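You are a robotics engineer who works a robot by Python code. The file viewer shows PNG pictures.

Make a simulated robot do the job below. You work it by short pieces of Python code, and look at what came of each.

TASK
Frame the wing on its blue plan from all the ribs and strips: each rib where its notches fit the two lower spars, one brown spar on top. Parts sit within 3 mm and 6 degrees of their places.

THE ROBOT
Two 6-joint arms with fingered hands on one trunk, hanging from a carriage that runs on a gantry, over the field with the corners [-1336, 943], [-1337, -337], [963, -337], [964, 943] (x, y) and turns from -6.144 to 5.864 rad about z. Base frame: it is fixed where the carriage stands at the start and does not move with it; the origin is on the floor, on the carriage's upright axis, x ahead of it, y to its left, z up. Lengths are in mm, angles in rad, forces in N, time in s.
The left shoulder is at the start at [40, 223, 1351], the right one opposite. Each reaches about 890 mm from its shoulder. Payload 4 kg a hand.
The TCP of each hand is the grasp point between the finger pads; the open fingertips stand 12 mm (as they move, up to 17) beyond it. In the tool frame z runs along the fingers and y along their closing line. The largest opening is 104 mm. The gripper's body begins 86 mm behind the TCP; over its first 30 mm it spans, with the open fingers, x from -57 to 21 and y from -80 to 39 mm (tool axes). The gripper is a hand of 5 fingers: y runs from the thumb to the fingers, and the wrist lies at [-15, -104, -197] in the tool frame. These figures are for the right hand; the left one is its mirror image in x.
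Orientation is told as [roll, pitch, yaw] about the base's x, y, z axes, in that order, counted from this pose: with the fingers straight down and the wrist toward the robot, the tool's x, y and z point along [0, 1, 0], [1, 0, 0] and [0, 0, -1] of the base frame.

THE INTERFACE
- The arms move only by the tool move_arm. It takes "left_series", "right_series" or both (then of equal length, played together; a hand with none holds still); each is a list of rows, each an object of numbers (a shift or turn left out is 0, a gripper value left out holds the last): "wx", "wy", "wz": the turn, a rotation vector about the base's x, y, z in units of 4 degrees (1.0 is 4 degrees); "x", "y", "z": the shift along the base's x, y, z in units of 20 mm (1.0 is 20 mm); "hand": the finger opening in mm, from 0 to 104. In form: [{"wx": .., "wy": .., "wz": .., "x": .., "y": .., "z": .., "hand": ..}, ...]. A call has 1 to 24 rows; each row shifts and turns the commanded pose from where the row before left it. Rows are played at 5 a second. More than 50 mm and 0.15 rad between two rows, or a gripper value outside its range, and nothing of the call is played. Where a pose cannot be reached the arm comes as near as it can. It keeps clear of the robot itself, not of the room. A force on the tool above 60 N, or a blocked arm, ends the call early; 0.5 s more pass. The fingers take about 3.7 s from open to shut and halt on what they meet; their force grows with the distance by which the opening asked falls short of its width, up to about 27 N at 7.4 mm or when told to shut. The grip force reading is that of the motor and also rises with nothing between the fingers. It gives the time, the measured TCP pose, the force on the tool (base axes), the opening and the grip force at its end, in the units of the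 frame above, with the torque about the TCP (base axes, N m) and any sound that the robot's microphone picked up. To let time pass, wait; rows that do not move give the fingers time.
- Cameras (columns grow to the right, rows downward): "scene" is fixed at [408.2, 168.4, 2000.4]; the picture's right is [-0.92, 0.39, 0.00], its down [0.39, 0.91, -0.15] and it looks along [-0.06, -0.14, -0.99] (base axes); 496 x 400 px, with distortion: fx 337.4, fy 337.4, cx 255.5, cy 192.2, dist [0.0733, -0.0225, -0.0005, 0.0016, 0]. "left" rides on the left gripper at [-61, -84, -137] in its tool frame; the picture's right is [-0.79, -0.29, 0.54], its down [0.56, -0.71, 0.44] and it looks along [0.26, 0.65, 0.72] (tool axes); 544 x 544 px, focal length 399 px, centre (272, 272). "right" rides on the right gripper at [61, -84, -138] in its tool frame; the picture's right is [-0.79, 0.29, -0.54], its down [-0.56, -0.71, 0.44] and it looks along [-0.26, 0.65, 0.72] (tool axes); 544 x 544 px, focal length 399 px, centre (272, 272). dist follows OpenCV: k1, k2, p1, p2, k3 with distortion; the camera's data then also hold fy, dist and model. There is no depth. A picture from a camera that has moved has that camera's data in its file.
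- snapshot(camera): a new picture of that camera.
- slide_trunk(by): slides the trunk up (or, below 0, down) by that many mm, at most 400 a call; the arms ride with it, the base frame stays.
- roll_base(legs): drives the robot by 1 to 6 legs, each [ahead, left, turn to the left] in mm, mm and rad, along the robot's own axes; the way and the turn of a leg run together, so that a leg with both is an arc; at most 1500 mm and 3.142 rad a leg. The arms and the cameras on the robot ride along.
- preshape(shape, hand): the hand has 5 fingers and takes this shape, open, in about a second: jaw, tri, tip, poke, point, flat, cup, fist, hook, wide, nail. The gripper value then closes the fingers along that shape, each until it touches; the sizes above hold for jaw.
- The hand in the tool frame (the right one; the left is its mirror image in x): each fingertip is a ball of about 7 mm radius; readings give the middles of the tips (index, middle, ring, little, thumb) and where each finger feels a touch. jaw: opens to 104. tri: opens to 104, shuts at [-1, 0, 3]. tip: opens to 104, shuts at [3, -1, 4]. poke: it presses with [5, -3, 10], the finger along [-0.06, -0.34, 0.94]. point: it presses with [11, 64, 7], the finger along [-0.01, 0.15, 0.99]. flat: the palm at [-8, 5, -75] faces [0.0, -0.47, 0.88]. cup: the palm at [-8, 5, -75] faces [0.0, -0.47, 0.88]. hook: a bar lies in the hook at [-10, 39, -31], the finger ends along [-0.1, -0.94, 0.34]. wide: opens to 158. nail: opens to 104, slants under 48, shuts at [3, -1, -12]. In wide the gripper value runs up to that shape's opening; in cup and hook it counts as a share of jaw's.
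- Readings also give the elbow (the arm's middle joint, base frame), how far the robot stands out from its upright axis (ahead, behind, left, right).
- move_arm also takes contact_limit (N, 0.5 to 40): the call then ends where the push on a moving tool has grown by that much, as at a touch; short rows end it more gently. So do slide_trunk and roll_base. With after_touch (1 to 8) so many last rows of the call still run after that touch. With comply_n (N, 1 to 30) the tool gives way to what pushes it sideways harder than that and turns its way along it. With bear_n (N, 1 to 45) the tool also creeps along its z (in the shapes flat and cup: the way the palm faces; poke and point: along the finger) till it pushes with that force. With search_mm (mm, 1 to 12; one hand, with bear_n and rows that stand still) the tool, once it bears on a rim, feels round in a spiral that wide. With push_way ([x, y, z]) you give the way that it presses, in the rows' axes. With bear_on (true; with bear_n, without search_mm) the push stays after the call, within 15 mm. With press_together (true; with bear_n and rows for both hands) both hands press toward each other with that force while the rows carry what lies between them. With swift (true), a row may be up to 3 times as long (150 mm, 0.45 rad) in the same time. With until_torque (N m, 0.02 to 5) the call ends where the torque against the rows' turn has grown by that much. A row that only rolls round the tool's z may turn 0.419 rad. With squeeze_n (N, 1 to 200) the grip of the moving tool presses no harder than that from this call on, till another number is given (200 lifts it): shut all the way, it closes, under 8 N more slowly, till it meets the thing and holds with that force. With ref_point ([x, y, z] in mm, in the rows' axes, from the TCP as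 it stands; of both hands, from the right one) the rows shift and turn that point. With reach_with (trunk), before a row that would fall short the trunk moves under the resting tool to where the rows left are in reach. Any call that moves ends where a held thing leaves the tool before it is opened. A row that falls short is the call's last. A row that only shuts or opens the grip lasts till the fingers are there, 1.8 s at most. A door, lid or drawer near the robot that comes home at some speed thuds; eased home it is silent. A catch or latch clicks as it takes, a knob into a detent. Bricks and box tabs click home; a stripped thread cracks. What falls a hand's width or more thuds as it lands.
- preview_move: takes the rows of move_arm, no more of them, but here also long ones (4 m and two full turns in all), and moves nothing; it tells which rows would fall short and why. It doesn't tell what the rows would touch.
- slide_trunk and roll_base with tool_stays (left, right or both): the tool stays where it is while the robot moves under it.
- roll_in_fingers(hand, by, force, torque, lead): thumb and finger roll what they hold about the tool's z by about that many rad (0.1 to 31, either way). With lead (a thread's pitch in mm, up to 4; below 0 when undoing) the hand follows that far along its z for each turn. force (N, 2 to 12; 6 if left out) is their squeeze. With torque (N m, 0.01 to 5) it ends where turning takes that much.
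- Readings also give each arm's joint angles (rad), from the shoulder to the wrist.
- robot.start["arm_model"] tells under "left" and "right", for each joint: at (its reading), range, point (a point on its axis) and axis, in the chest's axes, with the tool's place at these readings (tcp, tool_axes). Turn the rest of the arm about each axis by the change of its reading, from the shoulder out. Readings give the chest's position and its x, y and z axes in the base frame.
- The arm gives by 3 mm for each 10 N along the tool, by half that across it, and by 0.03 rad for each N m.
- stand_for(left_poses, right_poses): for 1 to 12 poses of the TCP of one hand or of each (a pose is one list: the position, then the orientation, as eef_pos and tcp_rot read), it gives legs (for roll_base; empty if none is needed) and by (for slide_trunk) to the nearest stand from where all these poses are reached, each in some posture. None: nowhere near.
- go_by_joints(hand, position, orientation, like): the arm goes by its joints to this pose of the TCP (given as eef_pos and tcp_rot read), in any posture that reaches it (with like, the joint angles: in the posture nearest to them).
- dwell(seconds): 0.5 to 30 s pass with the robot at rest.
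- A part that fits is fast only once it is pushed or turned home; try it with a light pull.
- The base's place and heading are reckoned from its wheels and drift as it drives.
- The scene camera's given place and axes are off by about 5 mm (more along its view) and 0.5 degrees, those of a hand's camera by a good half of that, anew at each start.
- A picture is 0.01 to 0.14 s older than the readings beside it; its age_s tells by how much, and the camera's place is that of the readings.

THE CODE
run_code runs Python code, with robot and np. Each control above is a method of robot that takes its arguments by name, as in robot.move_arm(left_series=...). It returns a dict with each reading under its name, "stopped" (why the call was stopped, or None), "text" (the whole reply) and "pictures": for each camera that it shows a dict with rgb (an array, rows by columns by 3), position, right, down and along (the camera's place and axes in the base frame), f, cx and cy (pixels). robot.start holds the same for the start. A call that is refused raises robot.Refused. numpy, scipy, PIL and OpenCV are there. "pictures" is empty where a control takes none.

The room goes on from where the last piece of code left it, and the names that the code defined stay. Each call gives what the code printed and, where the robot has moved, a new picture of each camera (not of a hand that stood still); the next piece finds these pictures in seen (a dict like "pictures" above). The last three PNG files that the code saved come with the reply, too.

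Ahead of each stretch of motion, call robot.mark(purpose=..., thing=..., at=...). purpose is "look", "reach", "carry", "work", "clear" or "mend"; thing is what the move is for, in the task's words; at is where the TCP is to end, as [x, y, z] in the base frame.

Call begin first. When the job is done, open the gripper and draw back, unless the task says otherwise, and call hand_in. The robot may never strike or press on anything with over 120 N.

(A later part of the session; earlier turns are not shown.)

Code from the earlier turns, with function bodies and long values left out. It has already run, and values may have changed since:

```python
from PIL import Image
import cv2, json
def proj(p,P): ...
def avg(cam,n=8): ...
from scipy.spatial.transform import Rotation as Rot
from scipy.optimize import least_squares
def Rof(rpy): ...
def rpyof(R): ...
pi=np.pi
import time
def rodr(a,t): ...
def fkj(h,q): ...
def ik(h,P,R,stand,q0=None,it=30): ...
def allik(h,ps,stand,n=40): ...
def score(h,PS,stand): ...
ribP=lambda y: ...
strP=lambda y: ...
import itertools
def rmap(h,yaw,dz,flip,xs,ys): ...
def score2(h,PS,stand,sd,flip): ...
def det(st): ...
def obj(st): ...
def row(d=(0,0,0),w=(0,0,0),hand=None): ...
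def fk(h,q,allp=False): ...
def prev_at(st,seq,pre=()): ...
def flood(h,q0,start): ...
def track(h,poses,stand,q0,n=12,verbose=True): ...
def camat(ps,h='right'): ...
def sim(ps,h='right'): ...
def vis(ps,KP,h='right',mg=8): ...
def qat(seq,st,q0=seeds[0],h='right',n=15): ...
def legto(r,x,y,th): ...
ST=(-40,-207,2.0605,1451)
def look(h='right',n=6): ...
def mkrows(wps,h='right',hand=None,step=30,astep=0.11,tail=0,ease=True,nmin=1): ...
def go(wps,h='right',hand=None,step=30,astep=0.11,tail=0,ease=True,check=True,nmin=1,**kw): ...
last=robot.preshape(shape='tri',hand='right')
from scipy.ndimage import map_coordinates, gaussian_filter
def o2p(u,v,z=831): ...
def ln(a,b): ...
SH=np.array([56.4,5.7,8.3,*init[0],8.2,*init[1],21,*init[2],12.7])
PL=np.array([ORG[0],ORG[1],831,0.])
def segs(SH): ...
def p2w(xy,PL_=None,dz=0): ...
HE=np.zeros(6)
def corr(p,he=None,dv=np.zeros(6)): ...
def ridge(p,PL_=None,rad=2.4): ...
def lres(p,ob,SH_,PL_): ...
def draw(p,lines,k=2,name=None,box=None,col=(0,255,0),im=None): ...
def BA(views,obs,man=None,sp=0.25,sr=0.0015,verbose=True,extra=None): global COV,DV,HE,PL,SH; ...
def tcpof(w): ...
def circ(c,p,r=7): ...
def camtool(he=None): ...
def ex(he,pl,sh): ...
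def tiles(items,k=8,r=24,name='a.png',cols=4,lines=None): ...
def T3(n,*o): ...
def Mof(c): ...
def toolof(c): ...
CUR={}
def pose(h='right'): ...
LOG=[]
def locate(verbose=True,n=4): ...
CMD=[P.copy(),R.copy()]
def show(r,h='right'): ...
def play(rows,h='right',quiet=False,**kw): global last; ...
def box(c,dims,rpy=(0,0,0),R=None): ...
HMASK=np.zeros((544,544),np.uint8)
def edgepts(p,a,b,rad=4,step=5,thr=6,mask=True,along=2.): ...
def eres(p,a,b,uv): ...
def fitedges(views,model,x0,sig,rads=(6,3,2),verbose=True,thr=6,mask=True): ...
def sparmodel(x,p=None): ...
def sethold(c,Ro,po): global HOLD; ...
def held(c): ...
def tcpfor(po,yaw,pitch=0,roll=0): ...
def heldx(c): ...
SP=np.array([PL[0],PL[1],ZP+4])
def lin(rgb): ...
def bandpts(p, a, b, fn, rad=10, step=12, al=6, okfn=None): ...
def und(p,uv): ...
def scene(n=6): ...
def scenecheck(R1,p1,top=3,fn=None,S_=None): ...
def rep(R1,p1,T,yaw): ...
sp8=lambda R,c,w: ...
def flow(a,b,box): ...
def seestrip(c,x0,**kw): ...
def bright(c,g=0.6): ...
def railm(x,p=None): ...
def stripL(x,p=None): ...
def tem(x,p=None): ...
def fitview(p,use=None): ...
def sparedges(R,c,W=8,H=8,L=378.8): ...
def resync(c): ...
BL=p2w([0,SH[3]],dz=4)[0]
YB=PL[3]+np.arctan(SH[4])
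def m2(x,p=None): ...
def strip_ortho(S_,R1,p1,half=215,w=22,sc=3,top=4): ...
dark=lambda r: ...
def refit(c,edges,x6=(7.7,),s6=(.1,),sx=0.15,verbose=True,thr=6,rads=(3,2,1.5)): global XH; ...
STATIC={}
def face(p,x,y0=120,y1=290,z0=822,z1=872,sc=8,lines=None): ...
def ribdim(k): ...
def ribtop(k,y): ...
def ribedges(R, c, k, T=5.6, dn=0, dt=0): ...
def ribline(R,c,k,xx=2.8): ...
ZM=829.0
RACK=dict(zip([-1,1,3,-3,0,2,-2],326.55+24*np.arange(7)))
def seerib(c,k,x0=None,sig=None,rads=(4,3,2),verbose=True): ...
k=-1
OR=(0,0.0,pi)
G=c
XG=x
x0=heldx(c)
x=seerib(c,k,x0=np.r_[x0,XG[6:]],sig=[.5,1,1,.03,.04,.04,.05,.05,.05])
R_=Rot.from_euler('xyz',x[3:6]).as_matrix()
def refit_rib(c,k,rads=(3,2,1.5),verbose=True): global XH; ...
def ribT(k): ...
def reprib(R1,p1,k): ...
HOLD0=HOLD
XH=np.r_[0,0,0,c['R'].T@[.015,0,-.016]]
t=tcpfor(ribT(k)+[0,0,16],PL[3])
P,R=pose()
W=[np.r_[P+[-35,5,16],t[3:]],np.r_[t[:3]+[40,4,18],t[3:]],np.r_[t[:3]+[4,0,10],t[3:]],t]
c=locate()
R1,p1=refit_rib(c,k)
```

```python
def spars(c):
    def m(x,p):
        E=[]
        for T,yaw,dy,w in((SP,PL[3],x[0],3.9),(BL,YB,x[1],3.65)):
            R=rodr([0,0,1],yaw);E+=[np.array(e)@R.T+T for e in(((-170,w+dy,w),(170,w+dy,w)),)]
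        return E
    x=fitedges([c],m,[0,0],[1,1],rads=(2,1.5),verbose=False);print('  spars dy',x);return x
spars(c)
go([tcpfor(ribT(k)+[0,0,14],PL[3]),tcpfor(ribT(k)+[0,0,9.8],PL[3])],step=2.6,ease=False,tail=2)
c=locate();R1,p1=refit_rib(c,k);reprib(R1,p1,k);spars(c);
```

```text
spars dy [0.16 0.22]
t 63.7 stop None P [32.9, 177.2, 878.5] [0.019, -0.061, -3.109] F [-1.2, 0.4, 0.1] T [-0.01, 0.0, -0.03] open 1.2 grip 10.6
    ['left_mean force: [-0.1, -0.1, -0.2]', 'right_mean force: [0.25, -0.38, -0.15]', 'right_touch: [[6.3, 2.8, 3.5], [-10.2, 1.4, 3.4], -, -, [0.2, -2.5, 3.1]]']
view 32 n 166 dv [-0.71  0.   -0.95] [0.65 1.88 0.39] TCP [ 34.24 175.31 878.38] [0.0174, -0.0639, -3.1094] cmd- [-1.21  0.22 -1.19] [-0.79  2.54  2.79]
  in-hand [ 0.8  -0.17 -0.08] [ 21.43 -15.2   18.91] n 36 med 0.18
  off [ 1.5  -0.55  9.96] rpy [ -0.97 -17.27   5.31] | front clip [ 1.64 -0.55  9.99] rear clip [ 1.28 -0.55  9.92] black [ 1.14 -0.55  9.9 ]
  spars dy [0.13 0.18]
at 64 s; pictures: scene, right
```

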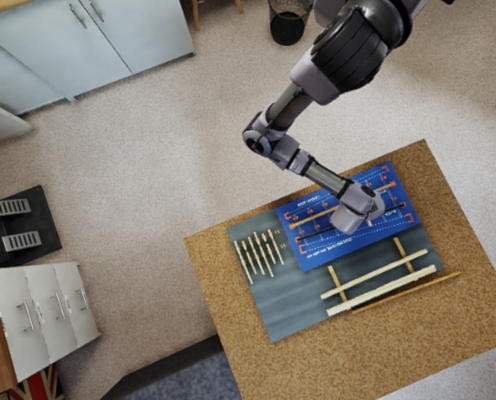

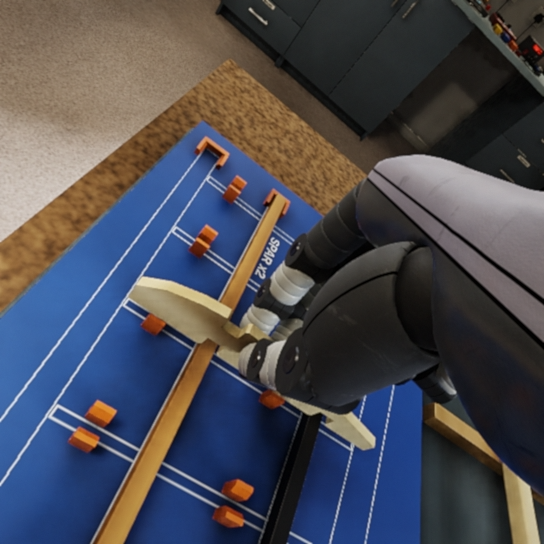

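```python
for bx in [(200,295,240,325),(225,315,250,342),(140,280,175,300),(345,412,374,440)]:print(flow(LOG[31],LOG[32],bx))
L=ribedges(R1,p1,k,*XG[6:])
a=np.hstack([draw(LOG[31],[],5,None,(115,265,260,375)),draw(LOG[31],[],5,None,(280,365,390,475))]);b=np.hstack([draw(c,L,5,None,(115,265,260,375)),draw(c,L,5,None,(280,365,390,475))])
Image.fromarray(np.vstack([a,b])).save('a.png')
```

```text
[0.88 0.63]
[0.08 0.08]
[0.89 0.5 ]
[0.27 0.41]
at 64 s; pictures: a.png
```

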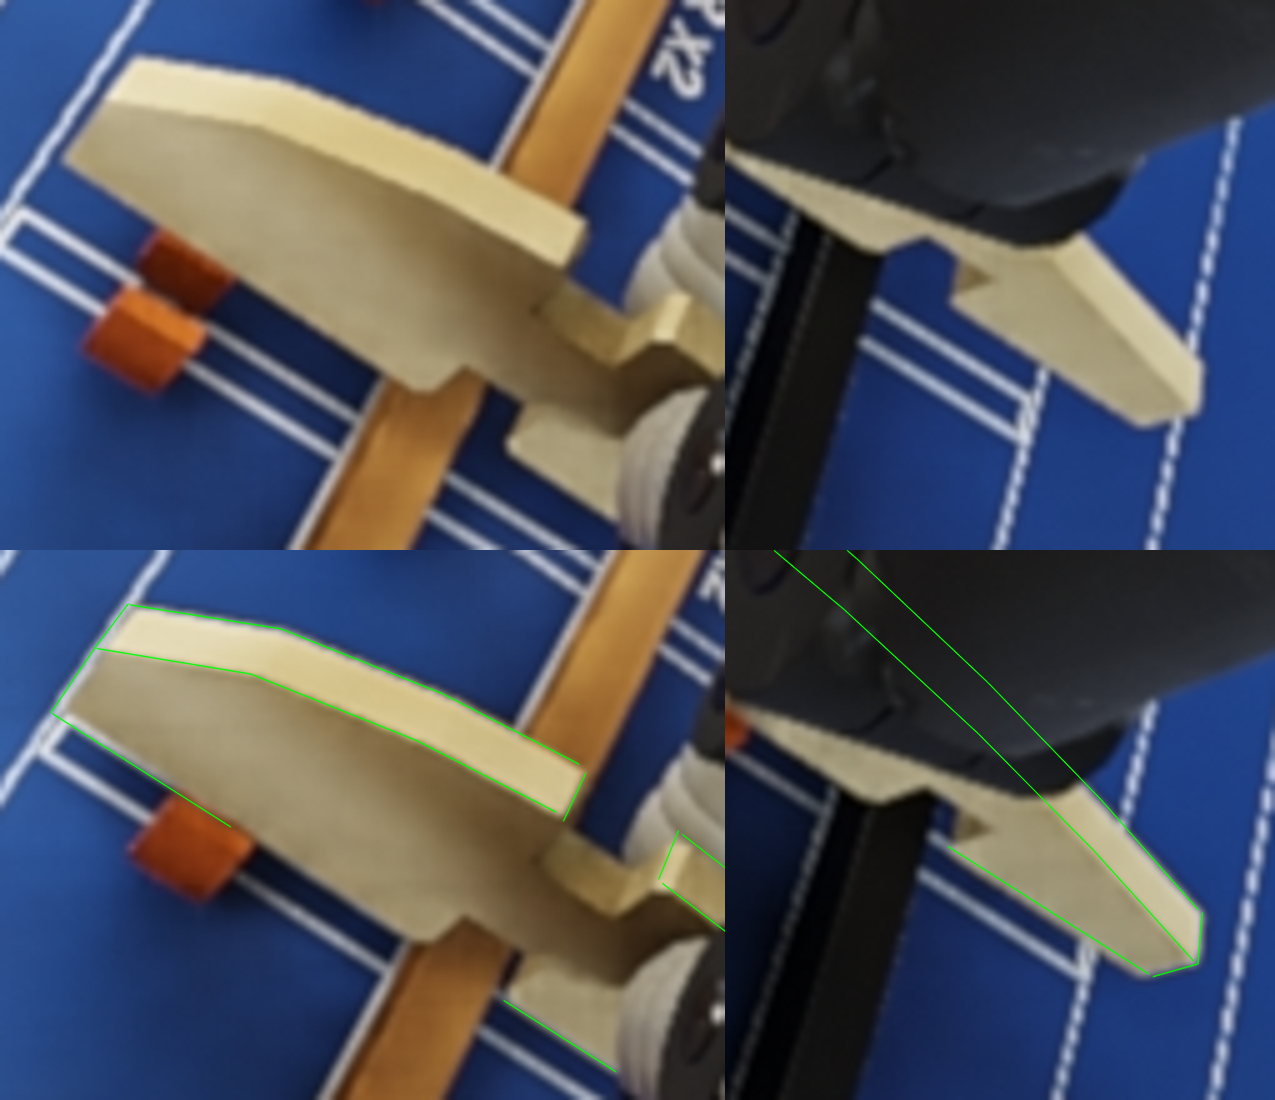

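```python
XH=np.array([0,0,0,.004,-.014,.02]);refit_rib(LOG[31],k);R1,p1=held(c);reprib(R1,p1,k)
e=p1+R1@[0,8,0]-ribT(k)-[0,8,0]
play([row((-0.8*e[0],-0.8*e[1],-1))]+[row((0,0,-(e[2]-1-0.2)/4))]*4+[row(),row()],contact_limit=5)
c=locate();reprib(*held(c),k);spars(c)
draw(c,ribline(rodr([0,0,1],PL[3]),ribT(k),k),3,'a.png',(60,220,440,544));
```

```text
in-hand [ 0.34 -0.    0.3 ] [  8.43 -16.64  23.7 ] n 37 med 0.11
  off [ 0.93 -0.08  9.58] rpy [-0.06 -4.3   0.31] | front clip [ 0.94 -0.08  9.59] rear clip [ 0.92 -0.08  9.58] black [ 0.91 -0.08  9.58]
t 65.6 stop None P [32.7, 176.0, 868.7] [0.019, -0.063, -3.108] F [-2.0, 0.4, 0.4] T [-0.02, 0.01, 0.03] open 0.0 grip 9.7
    ['left_mean force: [0.2, 0.25, 0.11]', 'right_mean force: [-1.2, 0.0, 0.32]', 'right_touch: [[5.5, 2.5, 3.8], [-10.1, 2.7, 4.2], -, -, [0.2, -2.0, 3.0]]']
view 33 n 155 dv [ 0.48 -0.33  0.16] [-0.16  2.04  1.81] TCP [ 33.94 175.07 869.18] [0.017, -0.0652, -3.1094] cmd- [-1.66  0.52 -1.38] [-1.14  1.24  2.9 ]
  off [ 0.6  -0.31  0.39] rpy [ 0.29 -2.99  0.2 ] | front clip [ 0.6  -0.31  0.38] rear clip [ 0.59 -0.31  0.4 ] black [ 0.59 -0.31  0.41]
  spars dy [ 0.1  -0.07]
at 66 s; pictures: scene, right, a.png
```

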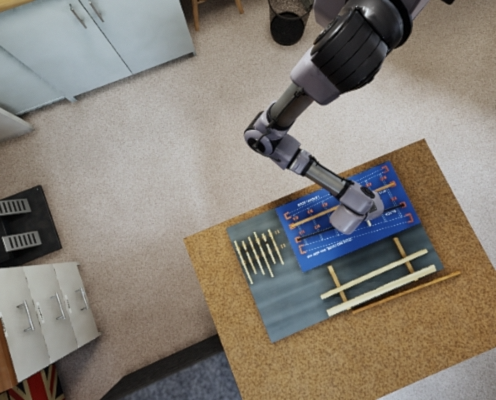

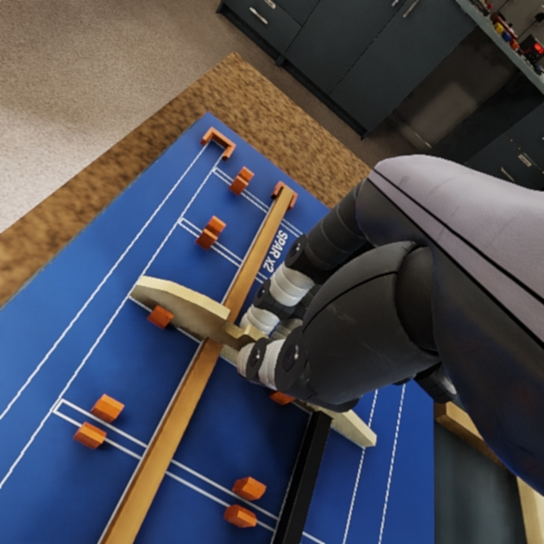

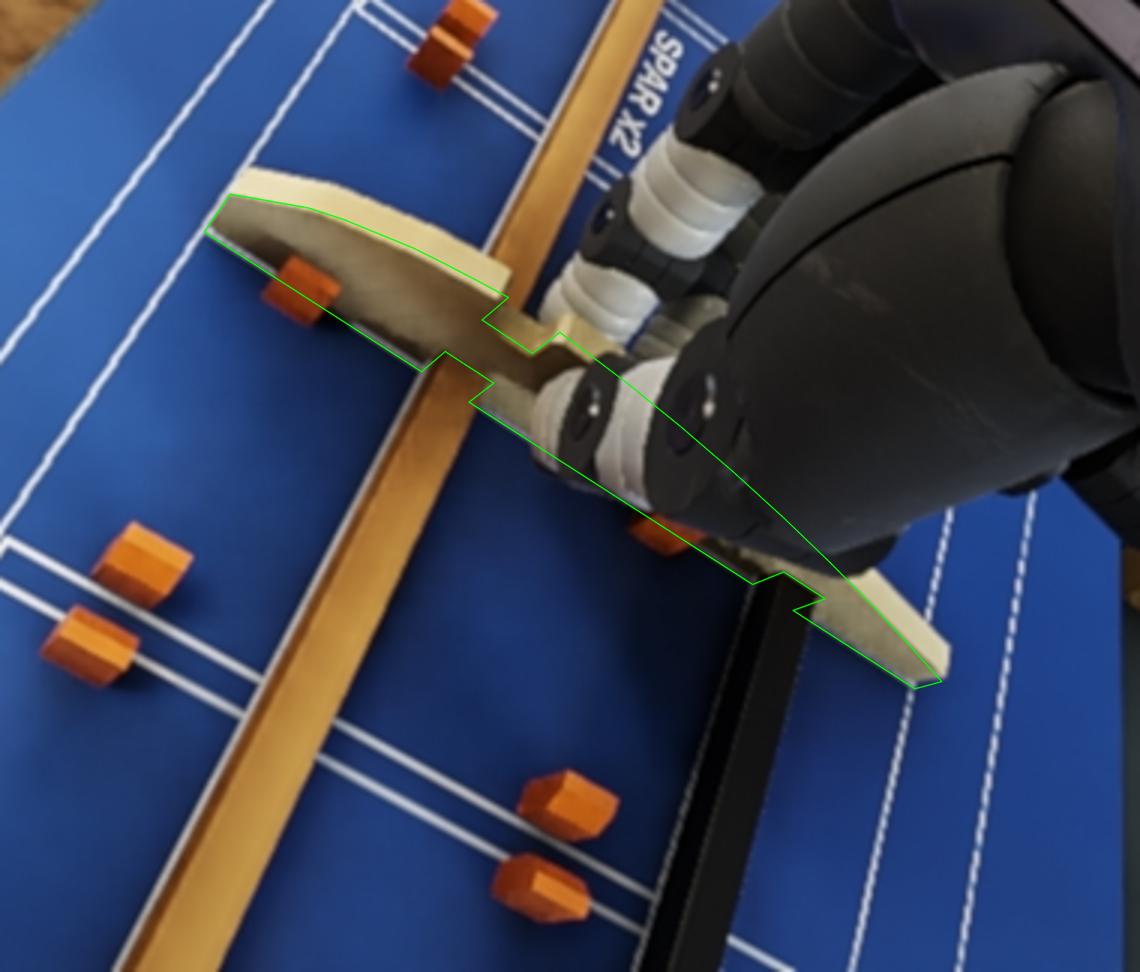

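```python
play([row((-0.7,0,-1.2)),row(),row()])
robot.mark(purpose='clear',thing='rib',at=[33,176,905])
play([row(hand=13)],quiet=True)
play([row((0,0,5)),row((0,0,12)),row((3,0,16))])
c=locate()
def placed(c,k):
    x=seerib(c,k,x0=np.r_[ribT(k),0,0,PL[3],5.5,-.1,.2],sig=[.4,1,1,.01,.03,.01,.05,.05,.05],rads=(2.5,1.5),verbose=False)
    print('  placed',k,x[:3]-ribT(k),x[3:6]*1e3);return x
placed(c,k)
draw(c,ribline(rodr([0,0,1],PL[3]),ribT(k),k),3,'a.png',(40,220,420,544));
```

```text
t 66.3 stop None P [32.7, 174.1, 868.4] [0.019, -0.063, -3.108] F [0.0, 0.1, 0.9] T [0.04, 0.01, 0.02] open 0.0 grip 10.1
    ['left_mean force: [0.44, 0.06, 0.11]', 'right_mean force: [-0.97, 0.12, 0.89]', 'right_touch: [[6.8, 3.0, 4.3], [-10.0, 2.0, 3.5], -, -, [0.1, -3.2, 2.7]]']
t 69.0 stop None P [34.6, 174.9, 900.5] [0.02, -0.062, -3.108] F [0.6, 0.2, 0.5] T [-0.03, 0.02, 0.03] open 12.4 grip 0.0
view 34 n 157 dv [-0.55 -1.27  0.09] [-0.91  1.53 -0.54] TCP [ 35.45 174.64 901.5 ] [0.0169, -0.0638, -3.1096] cmd- [-0.87  0.95 -1.9 ] [-1.37  2.58  3.07]
  placed -1 [ 0.8  -0.81  1.1 ] [ -1.48 -38.15   1.49]
at 69 s; pictures: scene, right, a.png
```

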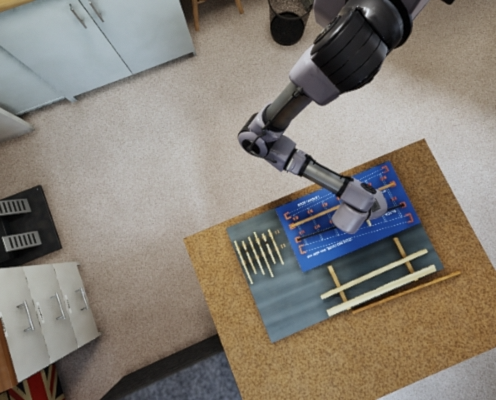

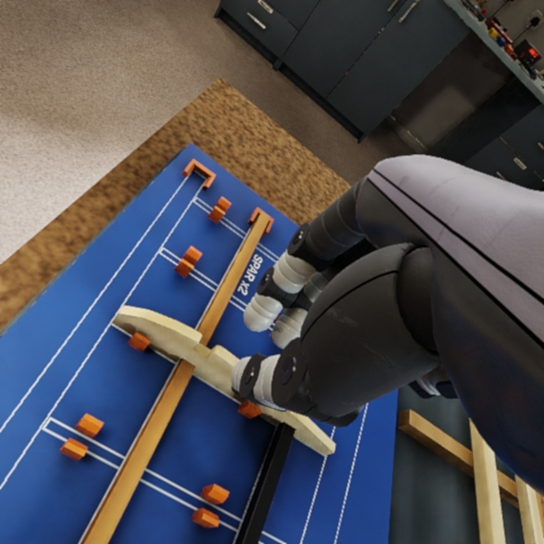

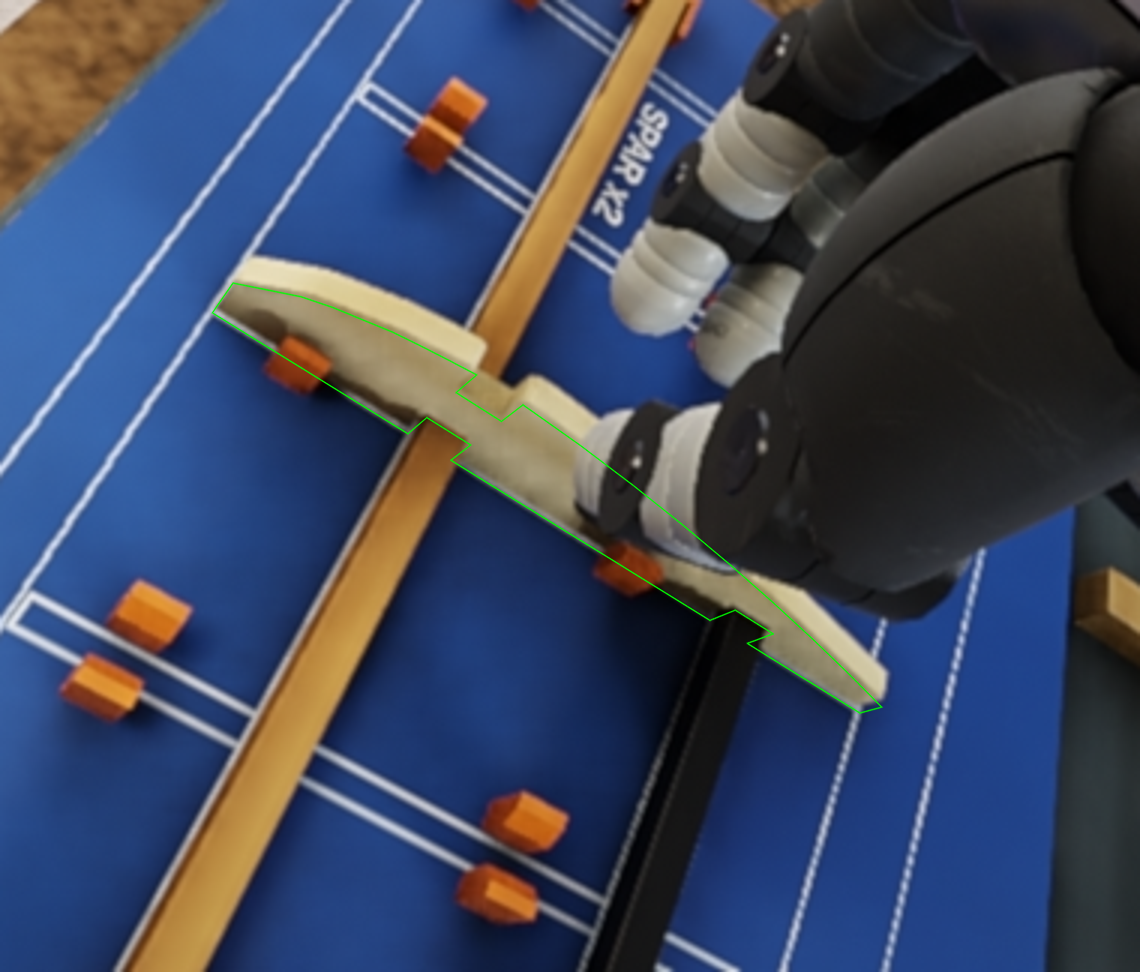

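```python
def placed(c,k,verbose=True):
    sel=lambda E:E[1:3]+E[3:7]+E[9:11]+E[11:15]+E[-2:]
    m=lambda x,p:sel(ribedges(Rot.from_euler('xyz',x[3:6]).as_matrix(),ribT(k)+x[:3],k,5.5))
    x=fitedges(c if isinstance(c,list) else [c],m,[0,0,0,0,0,PL[3]],[.3,1,1,.01,.015,.006],rads=(3,1.5),verbose=False)
    if verbose:print('  placed',k,x[:3],x[3:6]*1e3)
    return x
placed(c,-1)
def gz(k):return ZM+ribtop(k,25)-0.4
def to_rib(k,pitch=0.0,dx=-3.0):
    global c,x,OR
    OR=(0,pitch,pi);P,R=pose();X=RACK[k]+dx
    robot.mark(purpose='reach',thing='rib',at=[RACK[k],191.7,gz(k)])
    W=[np.r_[P+[25,3,4],OR],(X-25,193,902,*OR),(X,191.7,886,*OR),(X,191.7,874,*OR)]
    print(track('right',[np.r_[P,rpyof(R)]]+W,ST,last['right_joint angles'],verbose=False))
    go(W,step=30,tail=2)
    c=locate();x=seerib(c,k)
def down_rib(k,dx=-3.0):
    global c,x
    assert abs(x[0]-RACK[k])<1.5 and abs(x[1]-176.5)<2
    go([(x[0]+dx,x[1]+15.2,c['P'][2]-5,*OR),(x[0]+dx,x[1]+15.2,gz(k),*OR)],step=4.5,ease=False,tail=1,contact_limit=5)
    c=locate();x=seerib(c,k)
k=1;to_rib(k,dx=-2.8);down_rib(k,dx=-2.8);print(last['right_fingertips'])
```

```text
placed -1 [-0.13 -0.5   0.81] [ 2.45 -9.67 -0.35]
[0.39 0.38 0.16 0.17 0.23]
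t 72.1 stop None P [345.6, 192.5, 872.7] [-0.002, 0.001, -3.138] F [0.3, 0.6, -0.2] T [-0.04, -0.03, 0.03] open 12.4 grip 0.0
    ['left_mean force: [-0.09, 0.25, -0.03]', 'right_mean force: [0.27, 0.08, -0.28]']
view 35 n 188 dv [-0.6   2.3  -1.89] [1.59 1.77 1.8 ] TCP [350.67 191.55 872.58] [-0.0005, -0.0012, -3.1387] cmd- [-3.79  1.1  -0.47] [-1.93  1.39  0.11]
  rib 1 [351.58 175.92 829.  ] [  0.   -16.03 -16.38] [5.69 0.56 0.42] n 25 med 0.34
t 73.5 stop None P [343.9, 191.8, 852.6] [-0.001, -0.001, -3.138] F [0.0, 0.9, -0.7] T [-0.02, 0.02, 0.0] open 12.4 grip 0.0
view 36 n 194 dv [ 0.29 -0.48 -2.1 ] [-0.48  0.64  0.88] TCP [345.42 191.69 852.21] [-0.0014, -0.0019, -3.139] cmd- [-0.44  0.53 -0.72] [-3.28 -0.5  -2.52]
  rib 1 [349.95 176.46 829.  ] [  0.   -46.76   7.52] [ 5.57 -0.    0.38] n 33 med 0.34
[[7.1, 12.9, 4.9], [-10.6, 13.6, 4.1], [-26.2, -6.9, -56.2], [-41.9, -10.3, -62.1], [-0.8, -14.4, 2.6]]
at 74 s; pictures: scene, right
```

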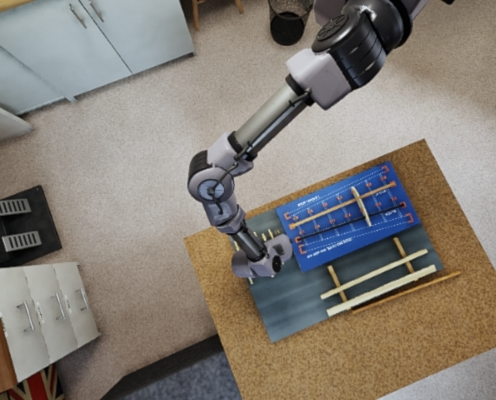

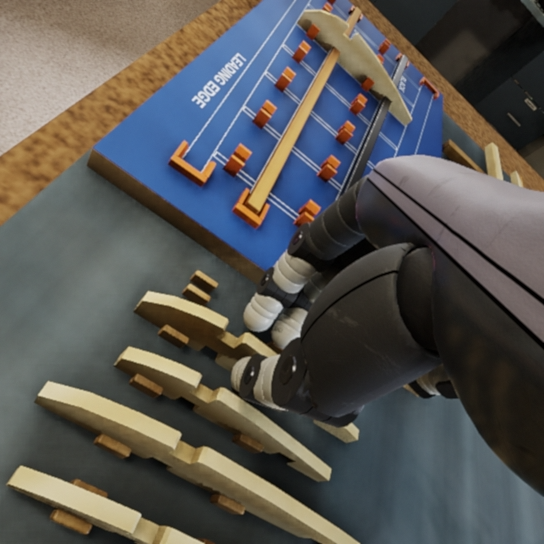

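```python
DV0=np.array([-0.3,-0.3,-0.6,0,0.001,0.0005])
def fitview(p):
    E=[e for k in STATIC for e in STATIC[k]];best=None;M=Mof(p['raw'])
    for sh in([0,0,0],[-1.8,0,0],[1.8,0,0]):
        dv=DV0+np.r_[M.T@np.array(sh,float),0,0,0]
        for it in range(2):
            c=corr(p,HE,dv);ob=ridge(c).reshape(-1,3)
            eo=[edgepts(c,a,b,(4,2)[it]) for a,b in E]
            def res(x):
                q=corr(p,HE,x);return np.concatenate([lres(q,ob,SH,PL)/0.15]+[eres(q,a,b,u)/0.3 for (a,b),u in zip(E,eo) if len(u)])
            def f(x):
                e=res(x);return np.r_[(x-DV0)[:3]/0.9,(x-DV0)[3:]/0.0015,np.sign(e)*np.sqrt(2*np.log1p(e*e/2))]
            dv=least_squares(f,dv,x_scale=[1,1,1,.002,.002,.002]).x
        e=res(dv);sc=(np.abs(e)<1.2).sum()
        if best is None or sc>best[0]:best=(sc,dv,ob,len(e))
        if len(e)>60 and sc>0.88*len(e) and np.abs(dv-DV0)[:3].max()<1.5:break
    c=corr(p,HE,best[1]);c['ob']=best[2];c['dv']=best[1];c['inl']=(int(best[0]),best[3]);return c
def locate(verbose=True,n=3):
    c=fitview(look(n=n));P,R=toolof(c);CUR['right']=(last,P,R);c['P']=P;c['R']=R;c['r']={k:v for k,v in last.items() if k!='pictures'};LOG.append(c)
    if verbose:print('view',len(LOG)-1,c['inl'],'dv',c['dv'][:3],'TCP',P,rpyof(R).round(3).tolist(),'cmd-',CMD[0]-P)
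    return c
def rackstatic(ks):
    global STATIC
    STATIC={kk:ribedges(np.eye(3),np.array([RACK[kk]-.05,176.58,ZM]),kk,5.48)[:16] for kk in ks}
rackstatic([3,-3]);t0=time.time();q=fitview(LOG[35]);print(q['inl'],q['dv'],toolof(q)[0],time.time()-t0)
def grip_rib(k):
    global c,x,G,XG,HOLD0,XH,R1,p1
    d=RACK[k]-0.3-c['P'][0]
    play([row((d/2,0,0),hand=0),row((d/2,0,0),hand=0),row(hand=0),row(hand=0)],squeeze_n=10)
    assert last['right_finger_force']>7 and all(last['right_touch'][i] for i in(0,1,4))
    c=locate();x=seerib(c,k,x0=[RACK[k]-.5,176.58,ZM,0,-0.05,-0.005,5.52,-.1,.3],sig=[2,1,.2,.002,.04,.04,.05,.2,.3]);G=c;XG=x
    sethold(G,Rot.from_euler('xyz',x[3:6]).as_matrix(),x[:3]);HOLD0=HOLD;XH=np.array([0,0,0,0,-.008,.01])
    P,R=pose();robot.mark(purpose='carry',thing='rib',at=tcpfor(ribT(k),PL[3])[:3].tolist())
    go([P+[0,0,14],P+[-4,0,42]],step=10,ease=False,quiet=True)
def carry_rib(k,zb=884):
    global c,R1,p1,STATIC
    t=tcpfor(ribT(k)+[0,0,16.5],PL[3]+0.012,0,-0.008);P,R=pose();zt=zb+HOLD[1][2]
    W=[np.r_[P[0]-35,P[1]+6,zt,t[3:]],np.r_[t[0]+20,t[1]+2,zt,t[3:]],np.r_[t[0]+2,t[1],max(zt-14,t[2]+5),t[3:]],t]
    print(track('right',[np.r_[P,rpyof(R)]]+W,ST,last['right_joint angles'],verbose=False))
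    go(W,step=26,tail=2);STATIC={}
    c=locate();R1,p1=refit_rib(c,k,rads=(4,2.5,1.5));R1,p1=refit_rib(c,k,rads=(2,1.5));reprib(R1,p1,k)
    draw(c,ribline(R1,p1,k),3,'a.png',(100,250,400,480))
grip_rib(k);carry_rib(k,zb=876)
```

```text
(289, 305) [ 0.89 -0.77 -0.89  0.    0.    0.  ] [347.66 191.39 873.91] 0.7117185592651367
t 74.8 stop None P [350.4, 192.3, 853.6] [-0.002, 0.001, -3.138] F [0.2, -0.3, -0.1] T [0.0, -0.01, 0.04] open 0.8 grip 9.9
    ['left_mean force: [0.33, 0.26, -0.26]', 'right_mean force: [0.16, -0.63, 0.57]', 'right_touch: [[6.9, 2.7, 3.5], [-10.4, 4.2, 4.1], -, -, [0.0, -2.2, 3.2]]']
view 37 (242, 266) dv [ 0.58 -0.47 -1.57] TCP [351.34 191.76 852.73] [-0.001, 0.001, -3.138] cmd- [-1.53  0.46 -1.24]
  rib 1 [349.53 176.89 829.  ] [  0.21 -11.85   6.63] [ 5.52 -0.1   0.3 ] n 27 med 0.09
[0.2  0.19 0.19 0.29 0.32]
t 78.7 stop None P [144.9, 173.4, 881.3] [0.012, -0.013, -3.138] F [0.6, -0.8, 0.2] T [-0.02, -0.01, -0.01] open 0.0 grip 9.9
    ['left_mean force: [0.0, 0.27, 0.04]', 'right_mean force: [0.0, 0.05, -0.56]', 'right_touch: [[6.8, 4.0, 4.1], [-9.8, 2.7, 4.0], -, -, [0.1, -1.5, 2.7]]']
view 38 (216, 220) dv [ 1.21 -0.63 -0.38] TCP [145.59 173.81 881.78] [0.01, -0.013, -3.138] cmd- [-0.19  0.99  0.43]
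  in-hand [ 0.42 -0.03  0.12] [  3.97 -17.23  -6.66] n 14 med 0.48
  in-hand [0.37 0.01 0.1 ] [ -9.5  -23.44 -11.7 ] n 15 med 0.39
  off [ 1.77 -0.95 14.97] rpy [12.53 11.4  19.07] | front clip [ 2.28 -0.94 14.63] rear clip [ 1.08 -0.96 15.42] black [ 0.66 -0.96 15.71]
at 79 s; pictures: scene, right, a.png
```

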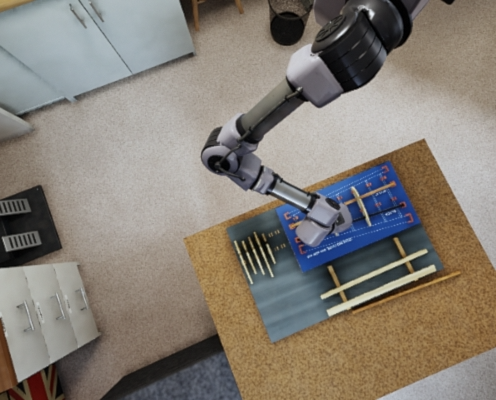

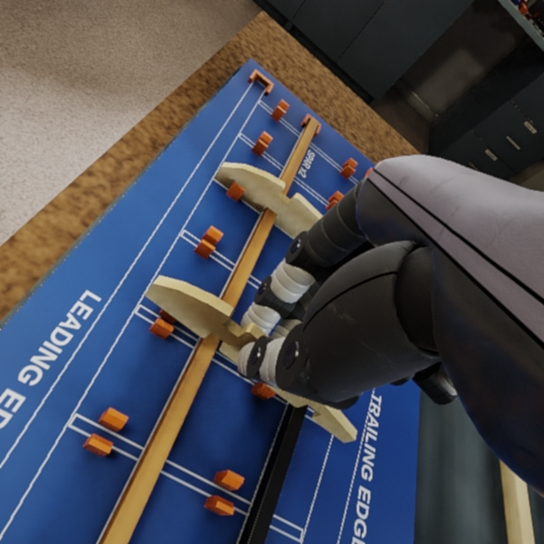

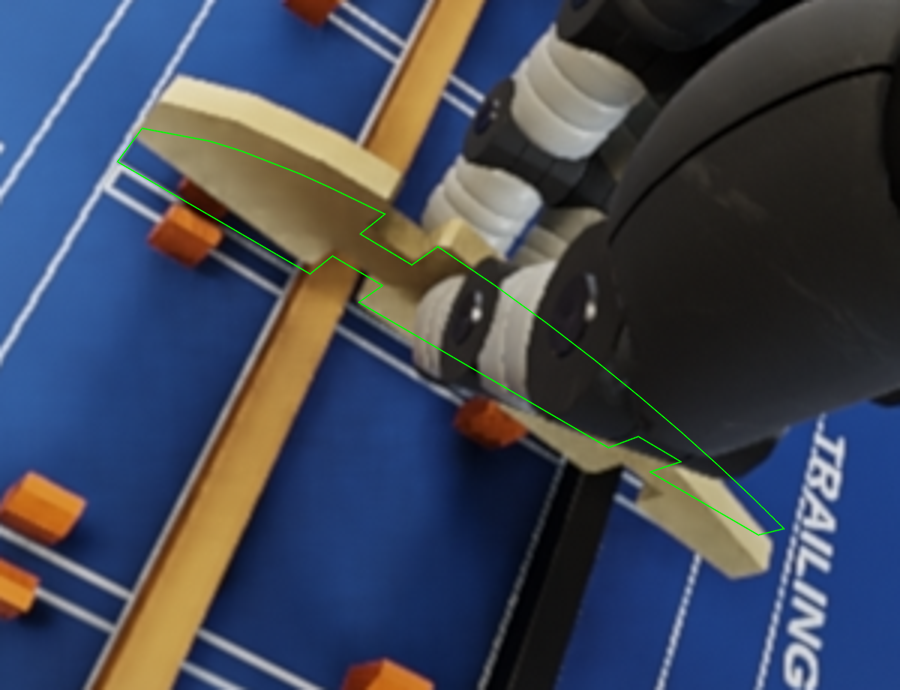

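```python
from scipy.optimize import minimize
def coarse(c,edges,rng=((-.1,.1,5),(-.12,.12,13),(-.15,.15,31)),chan=lambda r:r[...,1]-r[...,2],top=5):
    Ro,po=c['R']@HOLD0[0],c['P']+c['R']@HOLD0[1];g=c['P']+c['R']@[-1,0,3.5]
    f=c['rgb'].astype(float);gx=np.stack([gaussian_filter(f[...,i],1.3,order=(0,1)) for i in range(3)],-1);gy=np.stack([gaussian_filter(f[...,i],1.3,order=(1,0)) for i in range(3)],-1)
    gx,gy=chan(gx),chan(gy);X=[];Dd=[]
    for a,b in edges(Ro,po):
        n=max(2,int(np.linalg.norm(b-a)/2.5))
        for t in (np.arange(n)+.5)/n:X.append(a+t*(b-a));Dd.append((b-a)/np.linalg.norm(b-a))
    X=np.array(X)-g;Dd=np.array(Dd)
    def sc(w):
        D=cv2.Rodrigues(c['R']@np.array(w,float))[0];uv=proj(c,X@D.T+g);t=proj(c,(X+Dd)@D.T+g)-uv;t/=np.linalg.norm(t,axis=1)[:,None]
        ok=(uv.min(1)>0)&(uv.max(1)<543);uv=uv[ok];t=t[ok];m=1-HMASK[uv[:,1].astype(int),uv[:,0].astype(int)]
        s=np.abs(-t[:,1]*map_coordinates(gx,[uv[:,1],uv[:,0]],order=1)+t[:,0]*map_coordinates(gy,[uv[:,1],uv[:,0]],order=1))
        return -(np.sqrt(s)*m).sum()
    W=list(itertools.product(*[np.linspace(*r) for r in rng]));s=np.array([sc(w) for w in W])
    out=[minimize(sc,W[i],method='Nelder-Mead',options=dict(initial_simplex=np.array(W[i])+np.vstack([np.zeros(3),np.eye(3)*.01]),xatol=1e-3,fatol=.1)) for i in s.argsort()[:top]]
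    b=min(out,key=lambda o:o.fun);return b.x
def find_rib(c,k):
    global XH
    XH=np.r_[0,0,0,coarse(c,lambda R,p:ribedges(R,p,k,*XG[6:]))]
    refit_rib(c,k,verbose=False);refit_rib(c,k,rads=(2,1.5),verbose=False);return refit_rib(c,k,rads=(1.5,))
R1,p1=find_rib(c,k);reprib(R1,p1,k)
a=draw(c,ribline(R1,p1,k),3,None,(100,250,400,480));b=draw(G,ribline(Rot.from_euler('xyz',XG[3:6]).as_matrix(),XG[:3],k),3,None,(100,250,400,480));Image.fromarray(np.vstack([a,b])).save('a.png')
def scenerib(R1,p1,k):
    Sc=scene(4);n,t,H,b=ribdim(k);f=lin(Sc['rgb'])@[0,1,-.6]
    u=bandpts(Sc,p1+R1@[0,n+3,15],p1+R1@[0,t-3,10],f,11,step=8,al=4);print('  scene',u[:,4],u[:,2]);return Sc
Sc=scenerib(R1,p1,k);draw(Sc,ribline(R1,p1,k,0),12,'b.png',(310,180,370,260));
```

```text
in-hand [ 0.37 -0.19  0.15] [24.87 -0.18 79.82] n 29 med 0.09
  off [ 1.22 -1.22 15.22] rpy [-11.07 -23.7  -71.93] | front clip [-0.72 -1.15 15.52] rear clip [ 3.84 -1.32 14.82] black [ 5.47 -1.39 14.57]
  scene [-2.72 -0.79  2.05  6.24  9.87 -2.8   4.31 -7.27 -7.79 11.    6.05  5.29
  0.46 -2.63] [0.04 0.06 0.07 0.01 0.   0.   0.   0.   0.   0.   0.   0.01 0.01 0.03]
at 79 s; pictures: a.png, b.png
```

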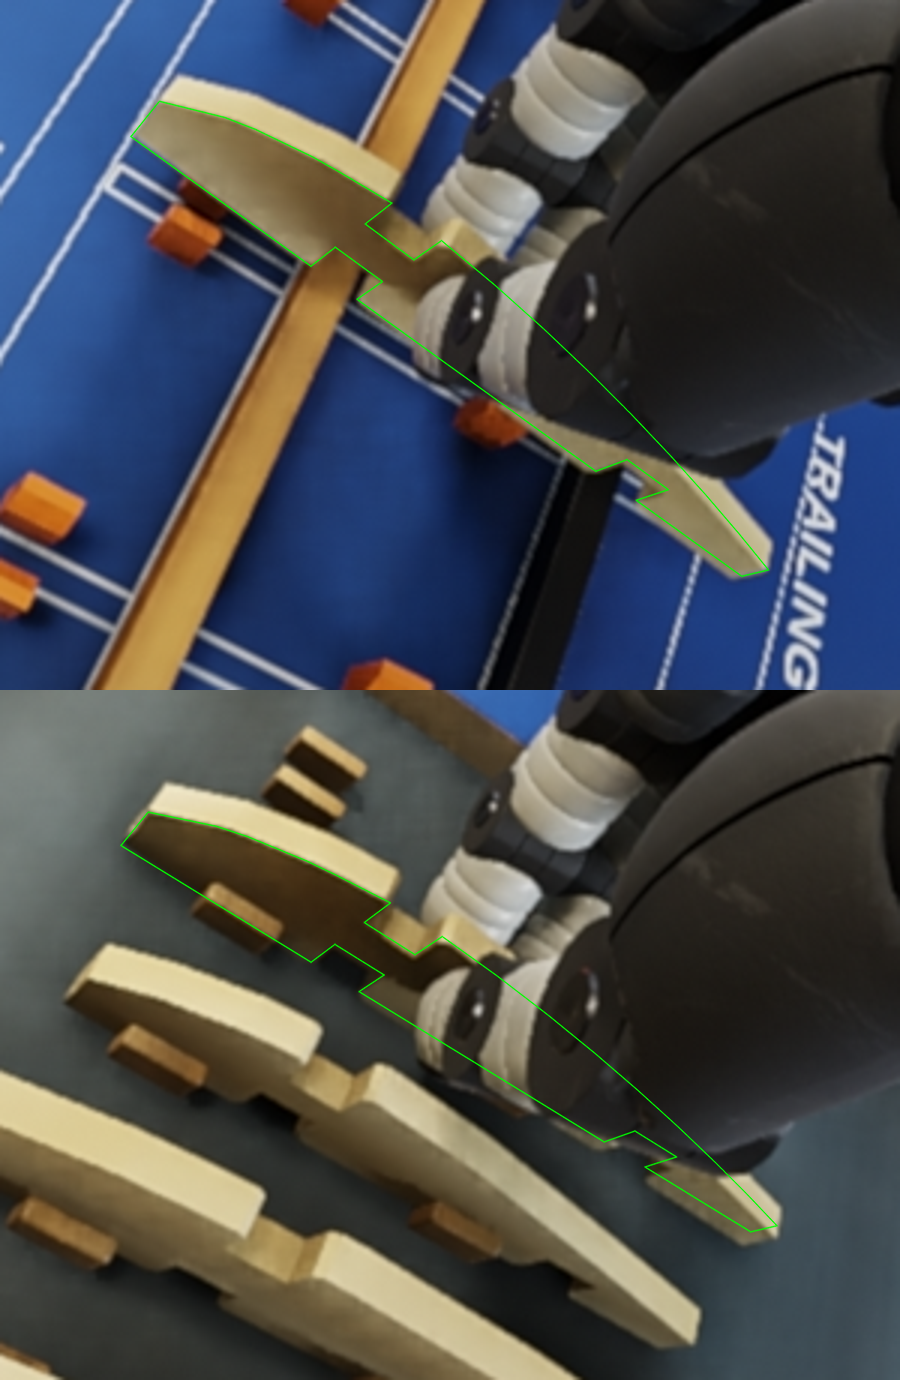

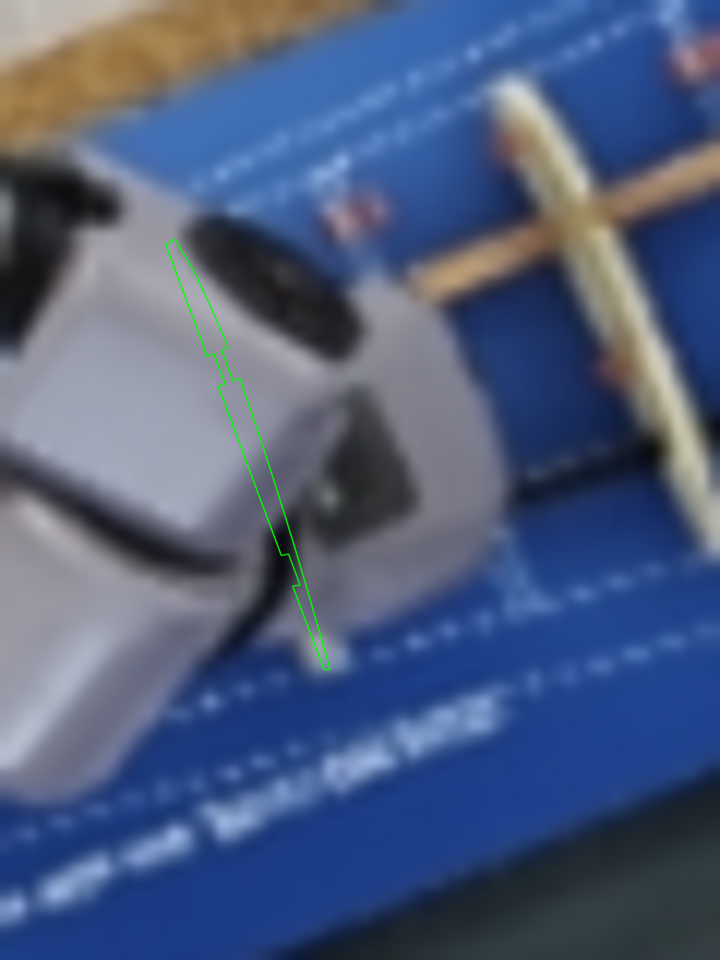

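```python
def gripfit(c,k):
    global G,XG,HOLD0,XH
    best=None
    for yw in(-.03,-.012,.008):
        for le in(-.06,0):
            x=seerib(c,k,x0=[RACK[k]-.3,176.58,ZM,0,le,yw,5.52,-.1,.35],sig=[1.5,.6,.2,.003,.05,.05,.05,.15,.2],verbose=False)
            e=np.concatenate([eres(c,a,b,edgepts(c,a,b,2)) for a,b in ribedges(Rot.from_euler('xyz',x[3:6]).as_matrix(),x[:3],k,*x[6:])]);s=np.exp(-e*e/.3).sum()
            if best is None or s>best[0]:best=(s,x)
    x=best[1];print('  grip fit %.1f'%best[0],x[:3],x[3:6]*1e3,x[6:]);G=c;XG=x
    sethold(G,Rot.from_euler('xyz',x[3:6]).as_matrix(),x[:3]);HOLD0=HOLD;XH=np.zeros(6)
gripfit(G,k);R1,p1=find_rib(c,k);reprib(R1,p1,k)
go([tcpfor(ribT(k)+[0,0,15.5],PL[3])],step=2.6,astep=0.03,ease=False,tail=2)
c=locate();reprib(*held(c),k);R1,p1=refit_rib(c,k,rads=(2,1.5));reprib(R1,p1,k)
```

```text
grip fit 22.7 [349.45 176.84 829.01] [ 0.39 -9.27  8.45] [ 5.52 -0.08  0.35]
  in-hand [ 0.37 -0.22  0.17] [27.22 -0.99 81.6 ] n 30 med 0.10
  off [ 1.19 -1.24 15.19] rpy [-10.02 -23.44 -71.92] | front clip [-0.76 -1.16 15.46] rear clip [ 3.81 -1.34 14.83] black [ 5.43 -1.4  14.6 ]
t 79.8 stop None P [142.8, 175.9, 882.8] [0.001, -0.031, -3.063] F [-0.1, 1.1, -1.4] T [0.03, 0.0, -0.01] open 0.0 grip 9.7
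    ['left_mean force: [0.04, 0.16, 0.23]', 'right_mean force: [-0.02, -0.26, -0.04]', 'right_touch: [[6.5, 3.1, 3.7], [-9.4, 2.2, 3.1], -, -, [-0.4, -1.4, 3.2]]']
view 39 (203, 210) dv [-1.6  -0.19 -1.43] TCP [145.01 175.13 883.29] [0.001, -0.032, -3.065] cmd- [-1.35  0.82 -0.66]
  off [ 1.28  0.12 16.6 ] rpy [-1.74 -4.2   1.35] | front clip [ 1.32  0.12 16.65] rear clip [ 1.23  0.12 16.54] black [ 1.2   0.12 16.5 ]
  in-hand [ 0.43 -0.26  0.2 ] [28.17 -2.04 78.56] n 30 med 0.11
  off [ 1.4   0.08 16.55] rpy [-0.59 -5.1   4.36] | front clip [ 1.52  0.08 16.56] rear clip [ 1.24  0.08 16.53] black [ 1.14  0.08 16.51]
at 80 s; pictures: scene, right
```

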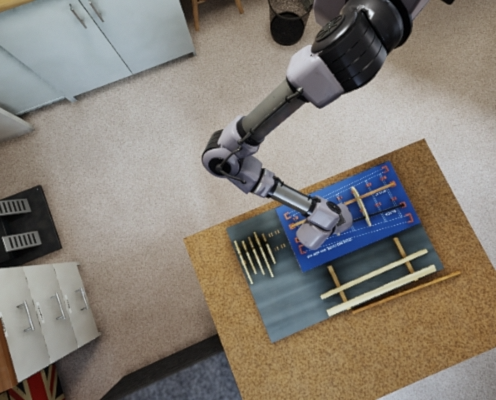

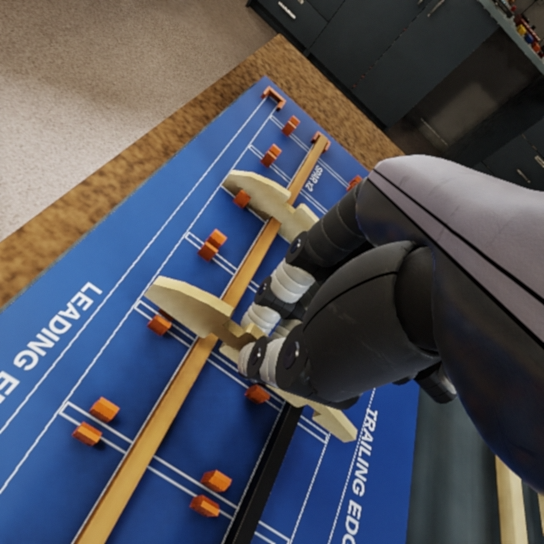

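```python
for i,kk,T0 in((39,1,None),(38,1,None),(31,-1,None)):
    q=LOG[i]
    x0=heldx(q) if kk==1 else np.r_[ribT(-1)+[-.88,.95,17.25],.007,-.007,-.0135]
    x=seerib(q,kk,x0=np.r_[x0,5.5,-.1,.1],sig=[3,3,3,.05,.05,.05,.1,.05,.05],rads=(2,1.5));R_=Rot.from_euler('xyz',x[3:6]).as_matrix()
    print('   vs',x[:3]-x0[:3],'grip pt in tool',q['R'].T@(x[:3]+R_@[0,16,ribtop(kk,25)-4]-q['P']))
x=seerib(G,1,x0=[350.4,176.58,829.5,0,-.04,-.015,5.5,-.1,.3],sig=[.3,.6,1,.01,.05,.05,.05,.15,.2],rads=(3,2,1.5));R_=Rot.from_euler('xyz',x[3:6]).as_matrix();print(G['R'].T@(x[:3]+R_@[0,16,ribtop(1,25)-4]-G['P']))
draw(bright(G,.7),ribedges(R_,x[:3],1,5.5),5,'a.png',(120,275,380,460));
```

```text
rib 1 [143.86 159.59 860.7 ] [-8.11  1.56  8.49] [ 5.46 -0.11  0.1 ] n 30 med 0.10
   vs [ 0.8  -0.19  1.33] grip pt in tool [-0.71  1.1   3.38]
  rib 1 [143.35 158.25 859.01] [ -9.46 -15.45 -71.29] [ 5.47 -0.11  0.1 ] n 30 med 0.08
   vs [ 0.38 -0.15  1.04] grip pt in tool [-0.65  1.34  3.57]
  rib -1 [ 30.56 160.79 859.59] [ 17.28 -11.22 -20.95] [ 5.53 -0.1   0.1 ] n 38 med 0.09
   vs [-0.22  0.05 -0.49] grip pt in tool [-0.36  1.63  4.28]
  rib 1 [350.29 176.91 830.17] [  4.76 -10.59   1.12] [ 5.5 -0.1  0.3] n 27 med 0.10
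[-1.06  1.28  3.12]
at 80 s; pictures: a.png
```

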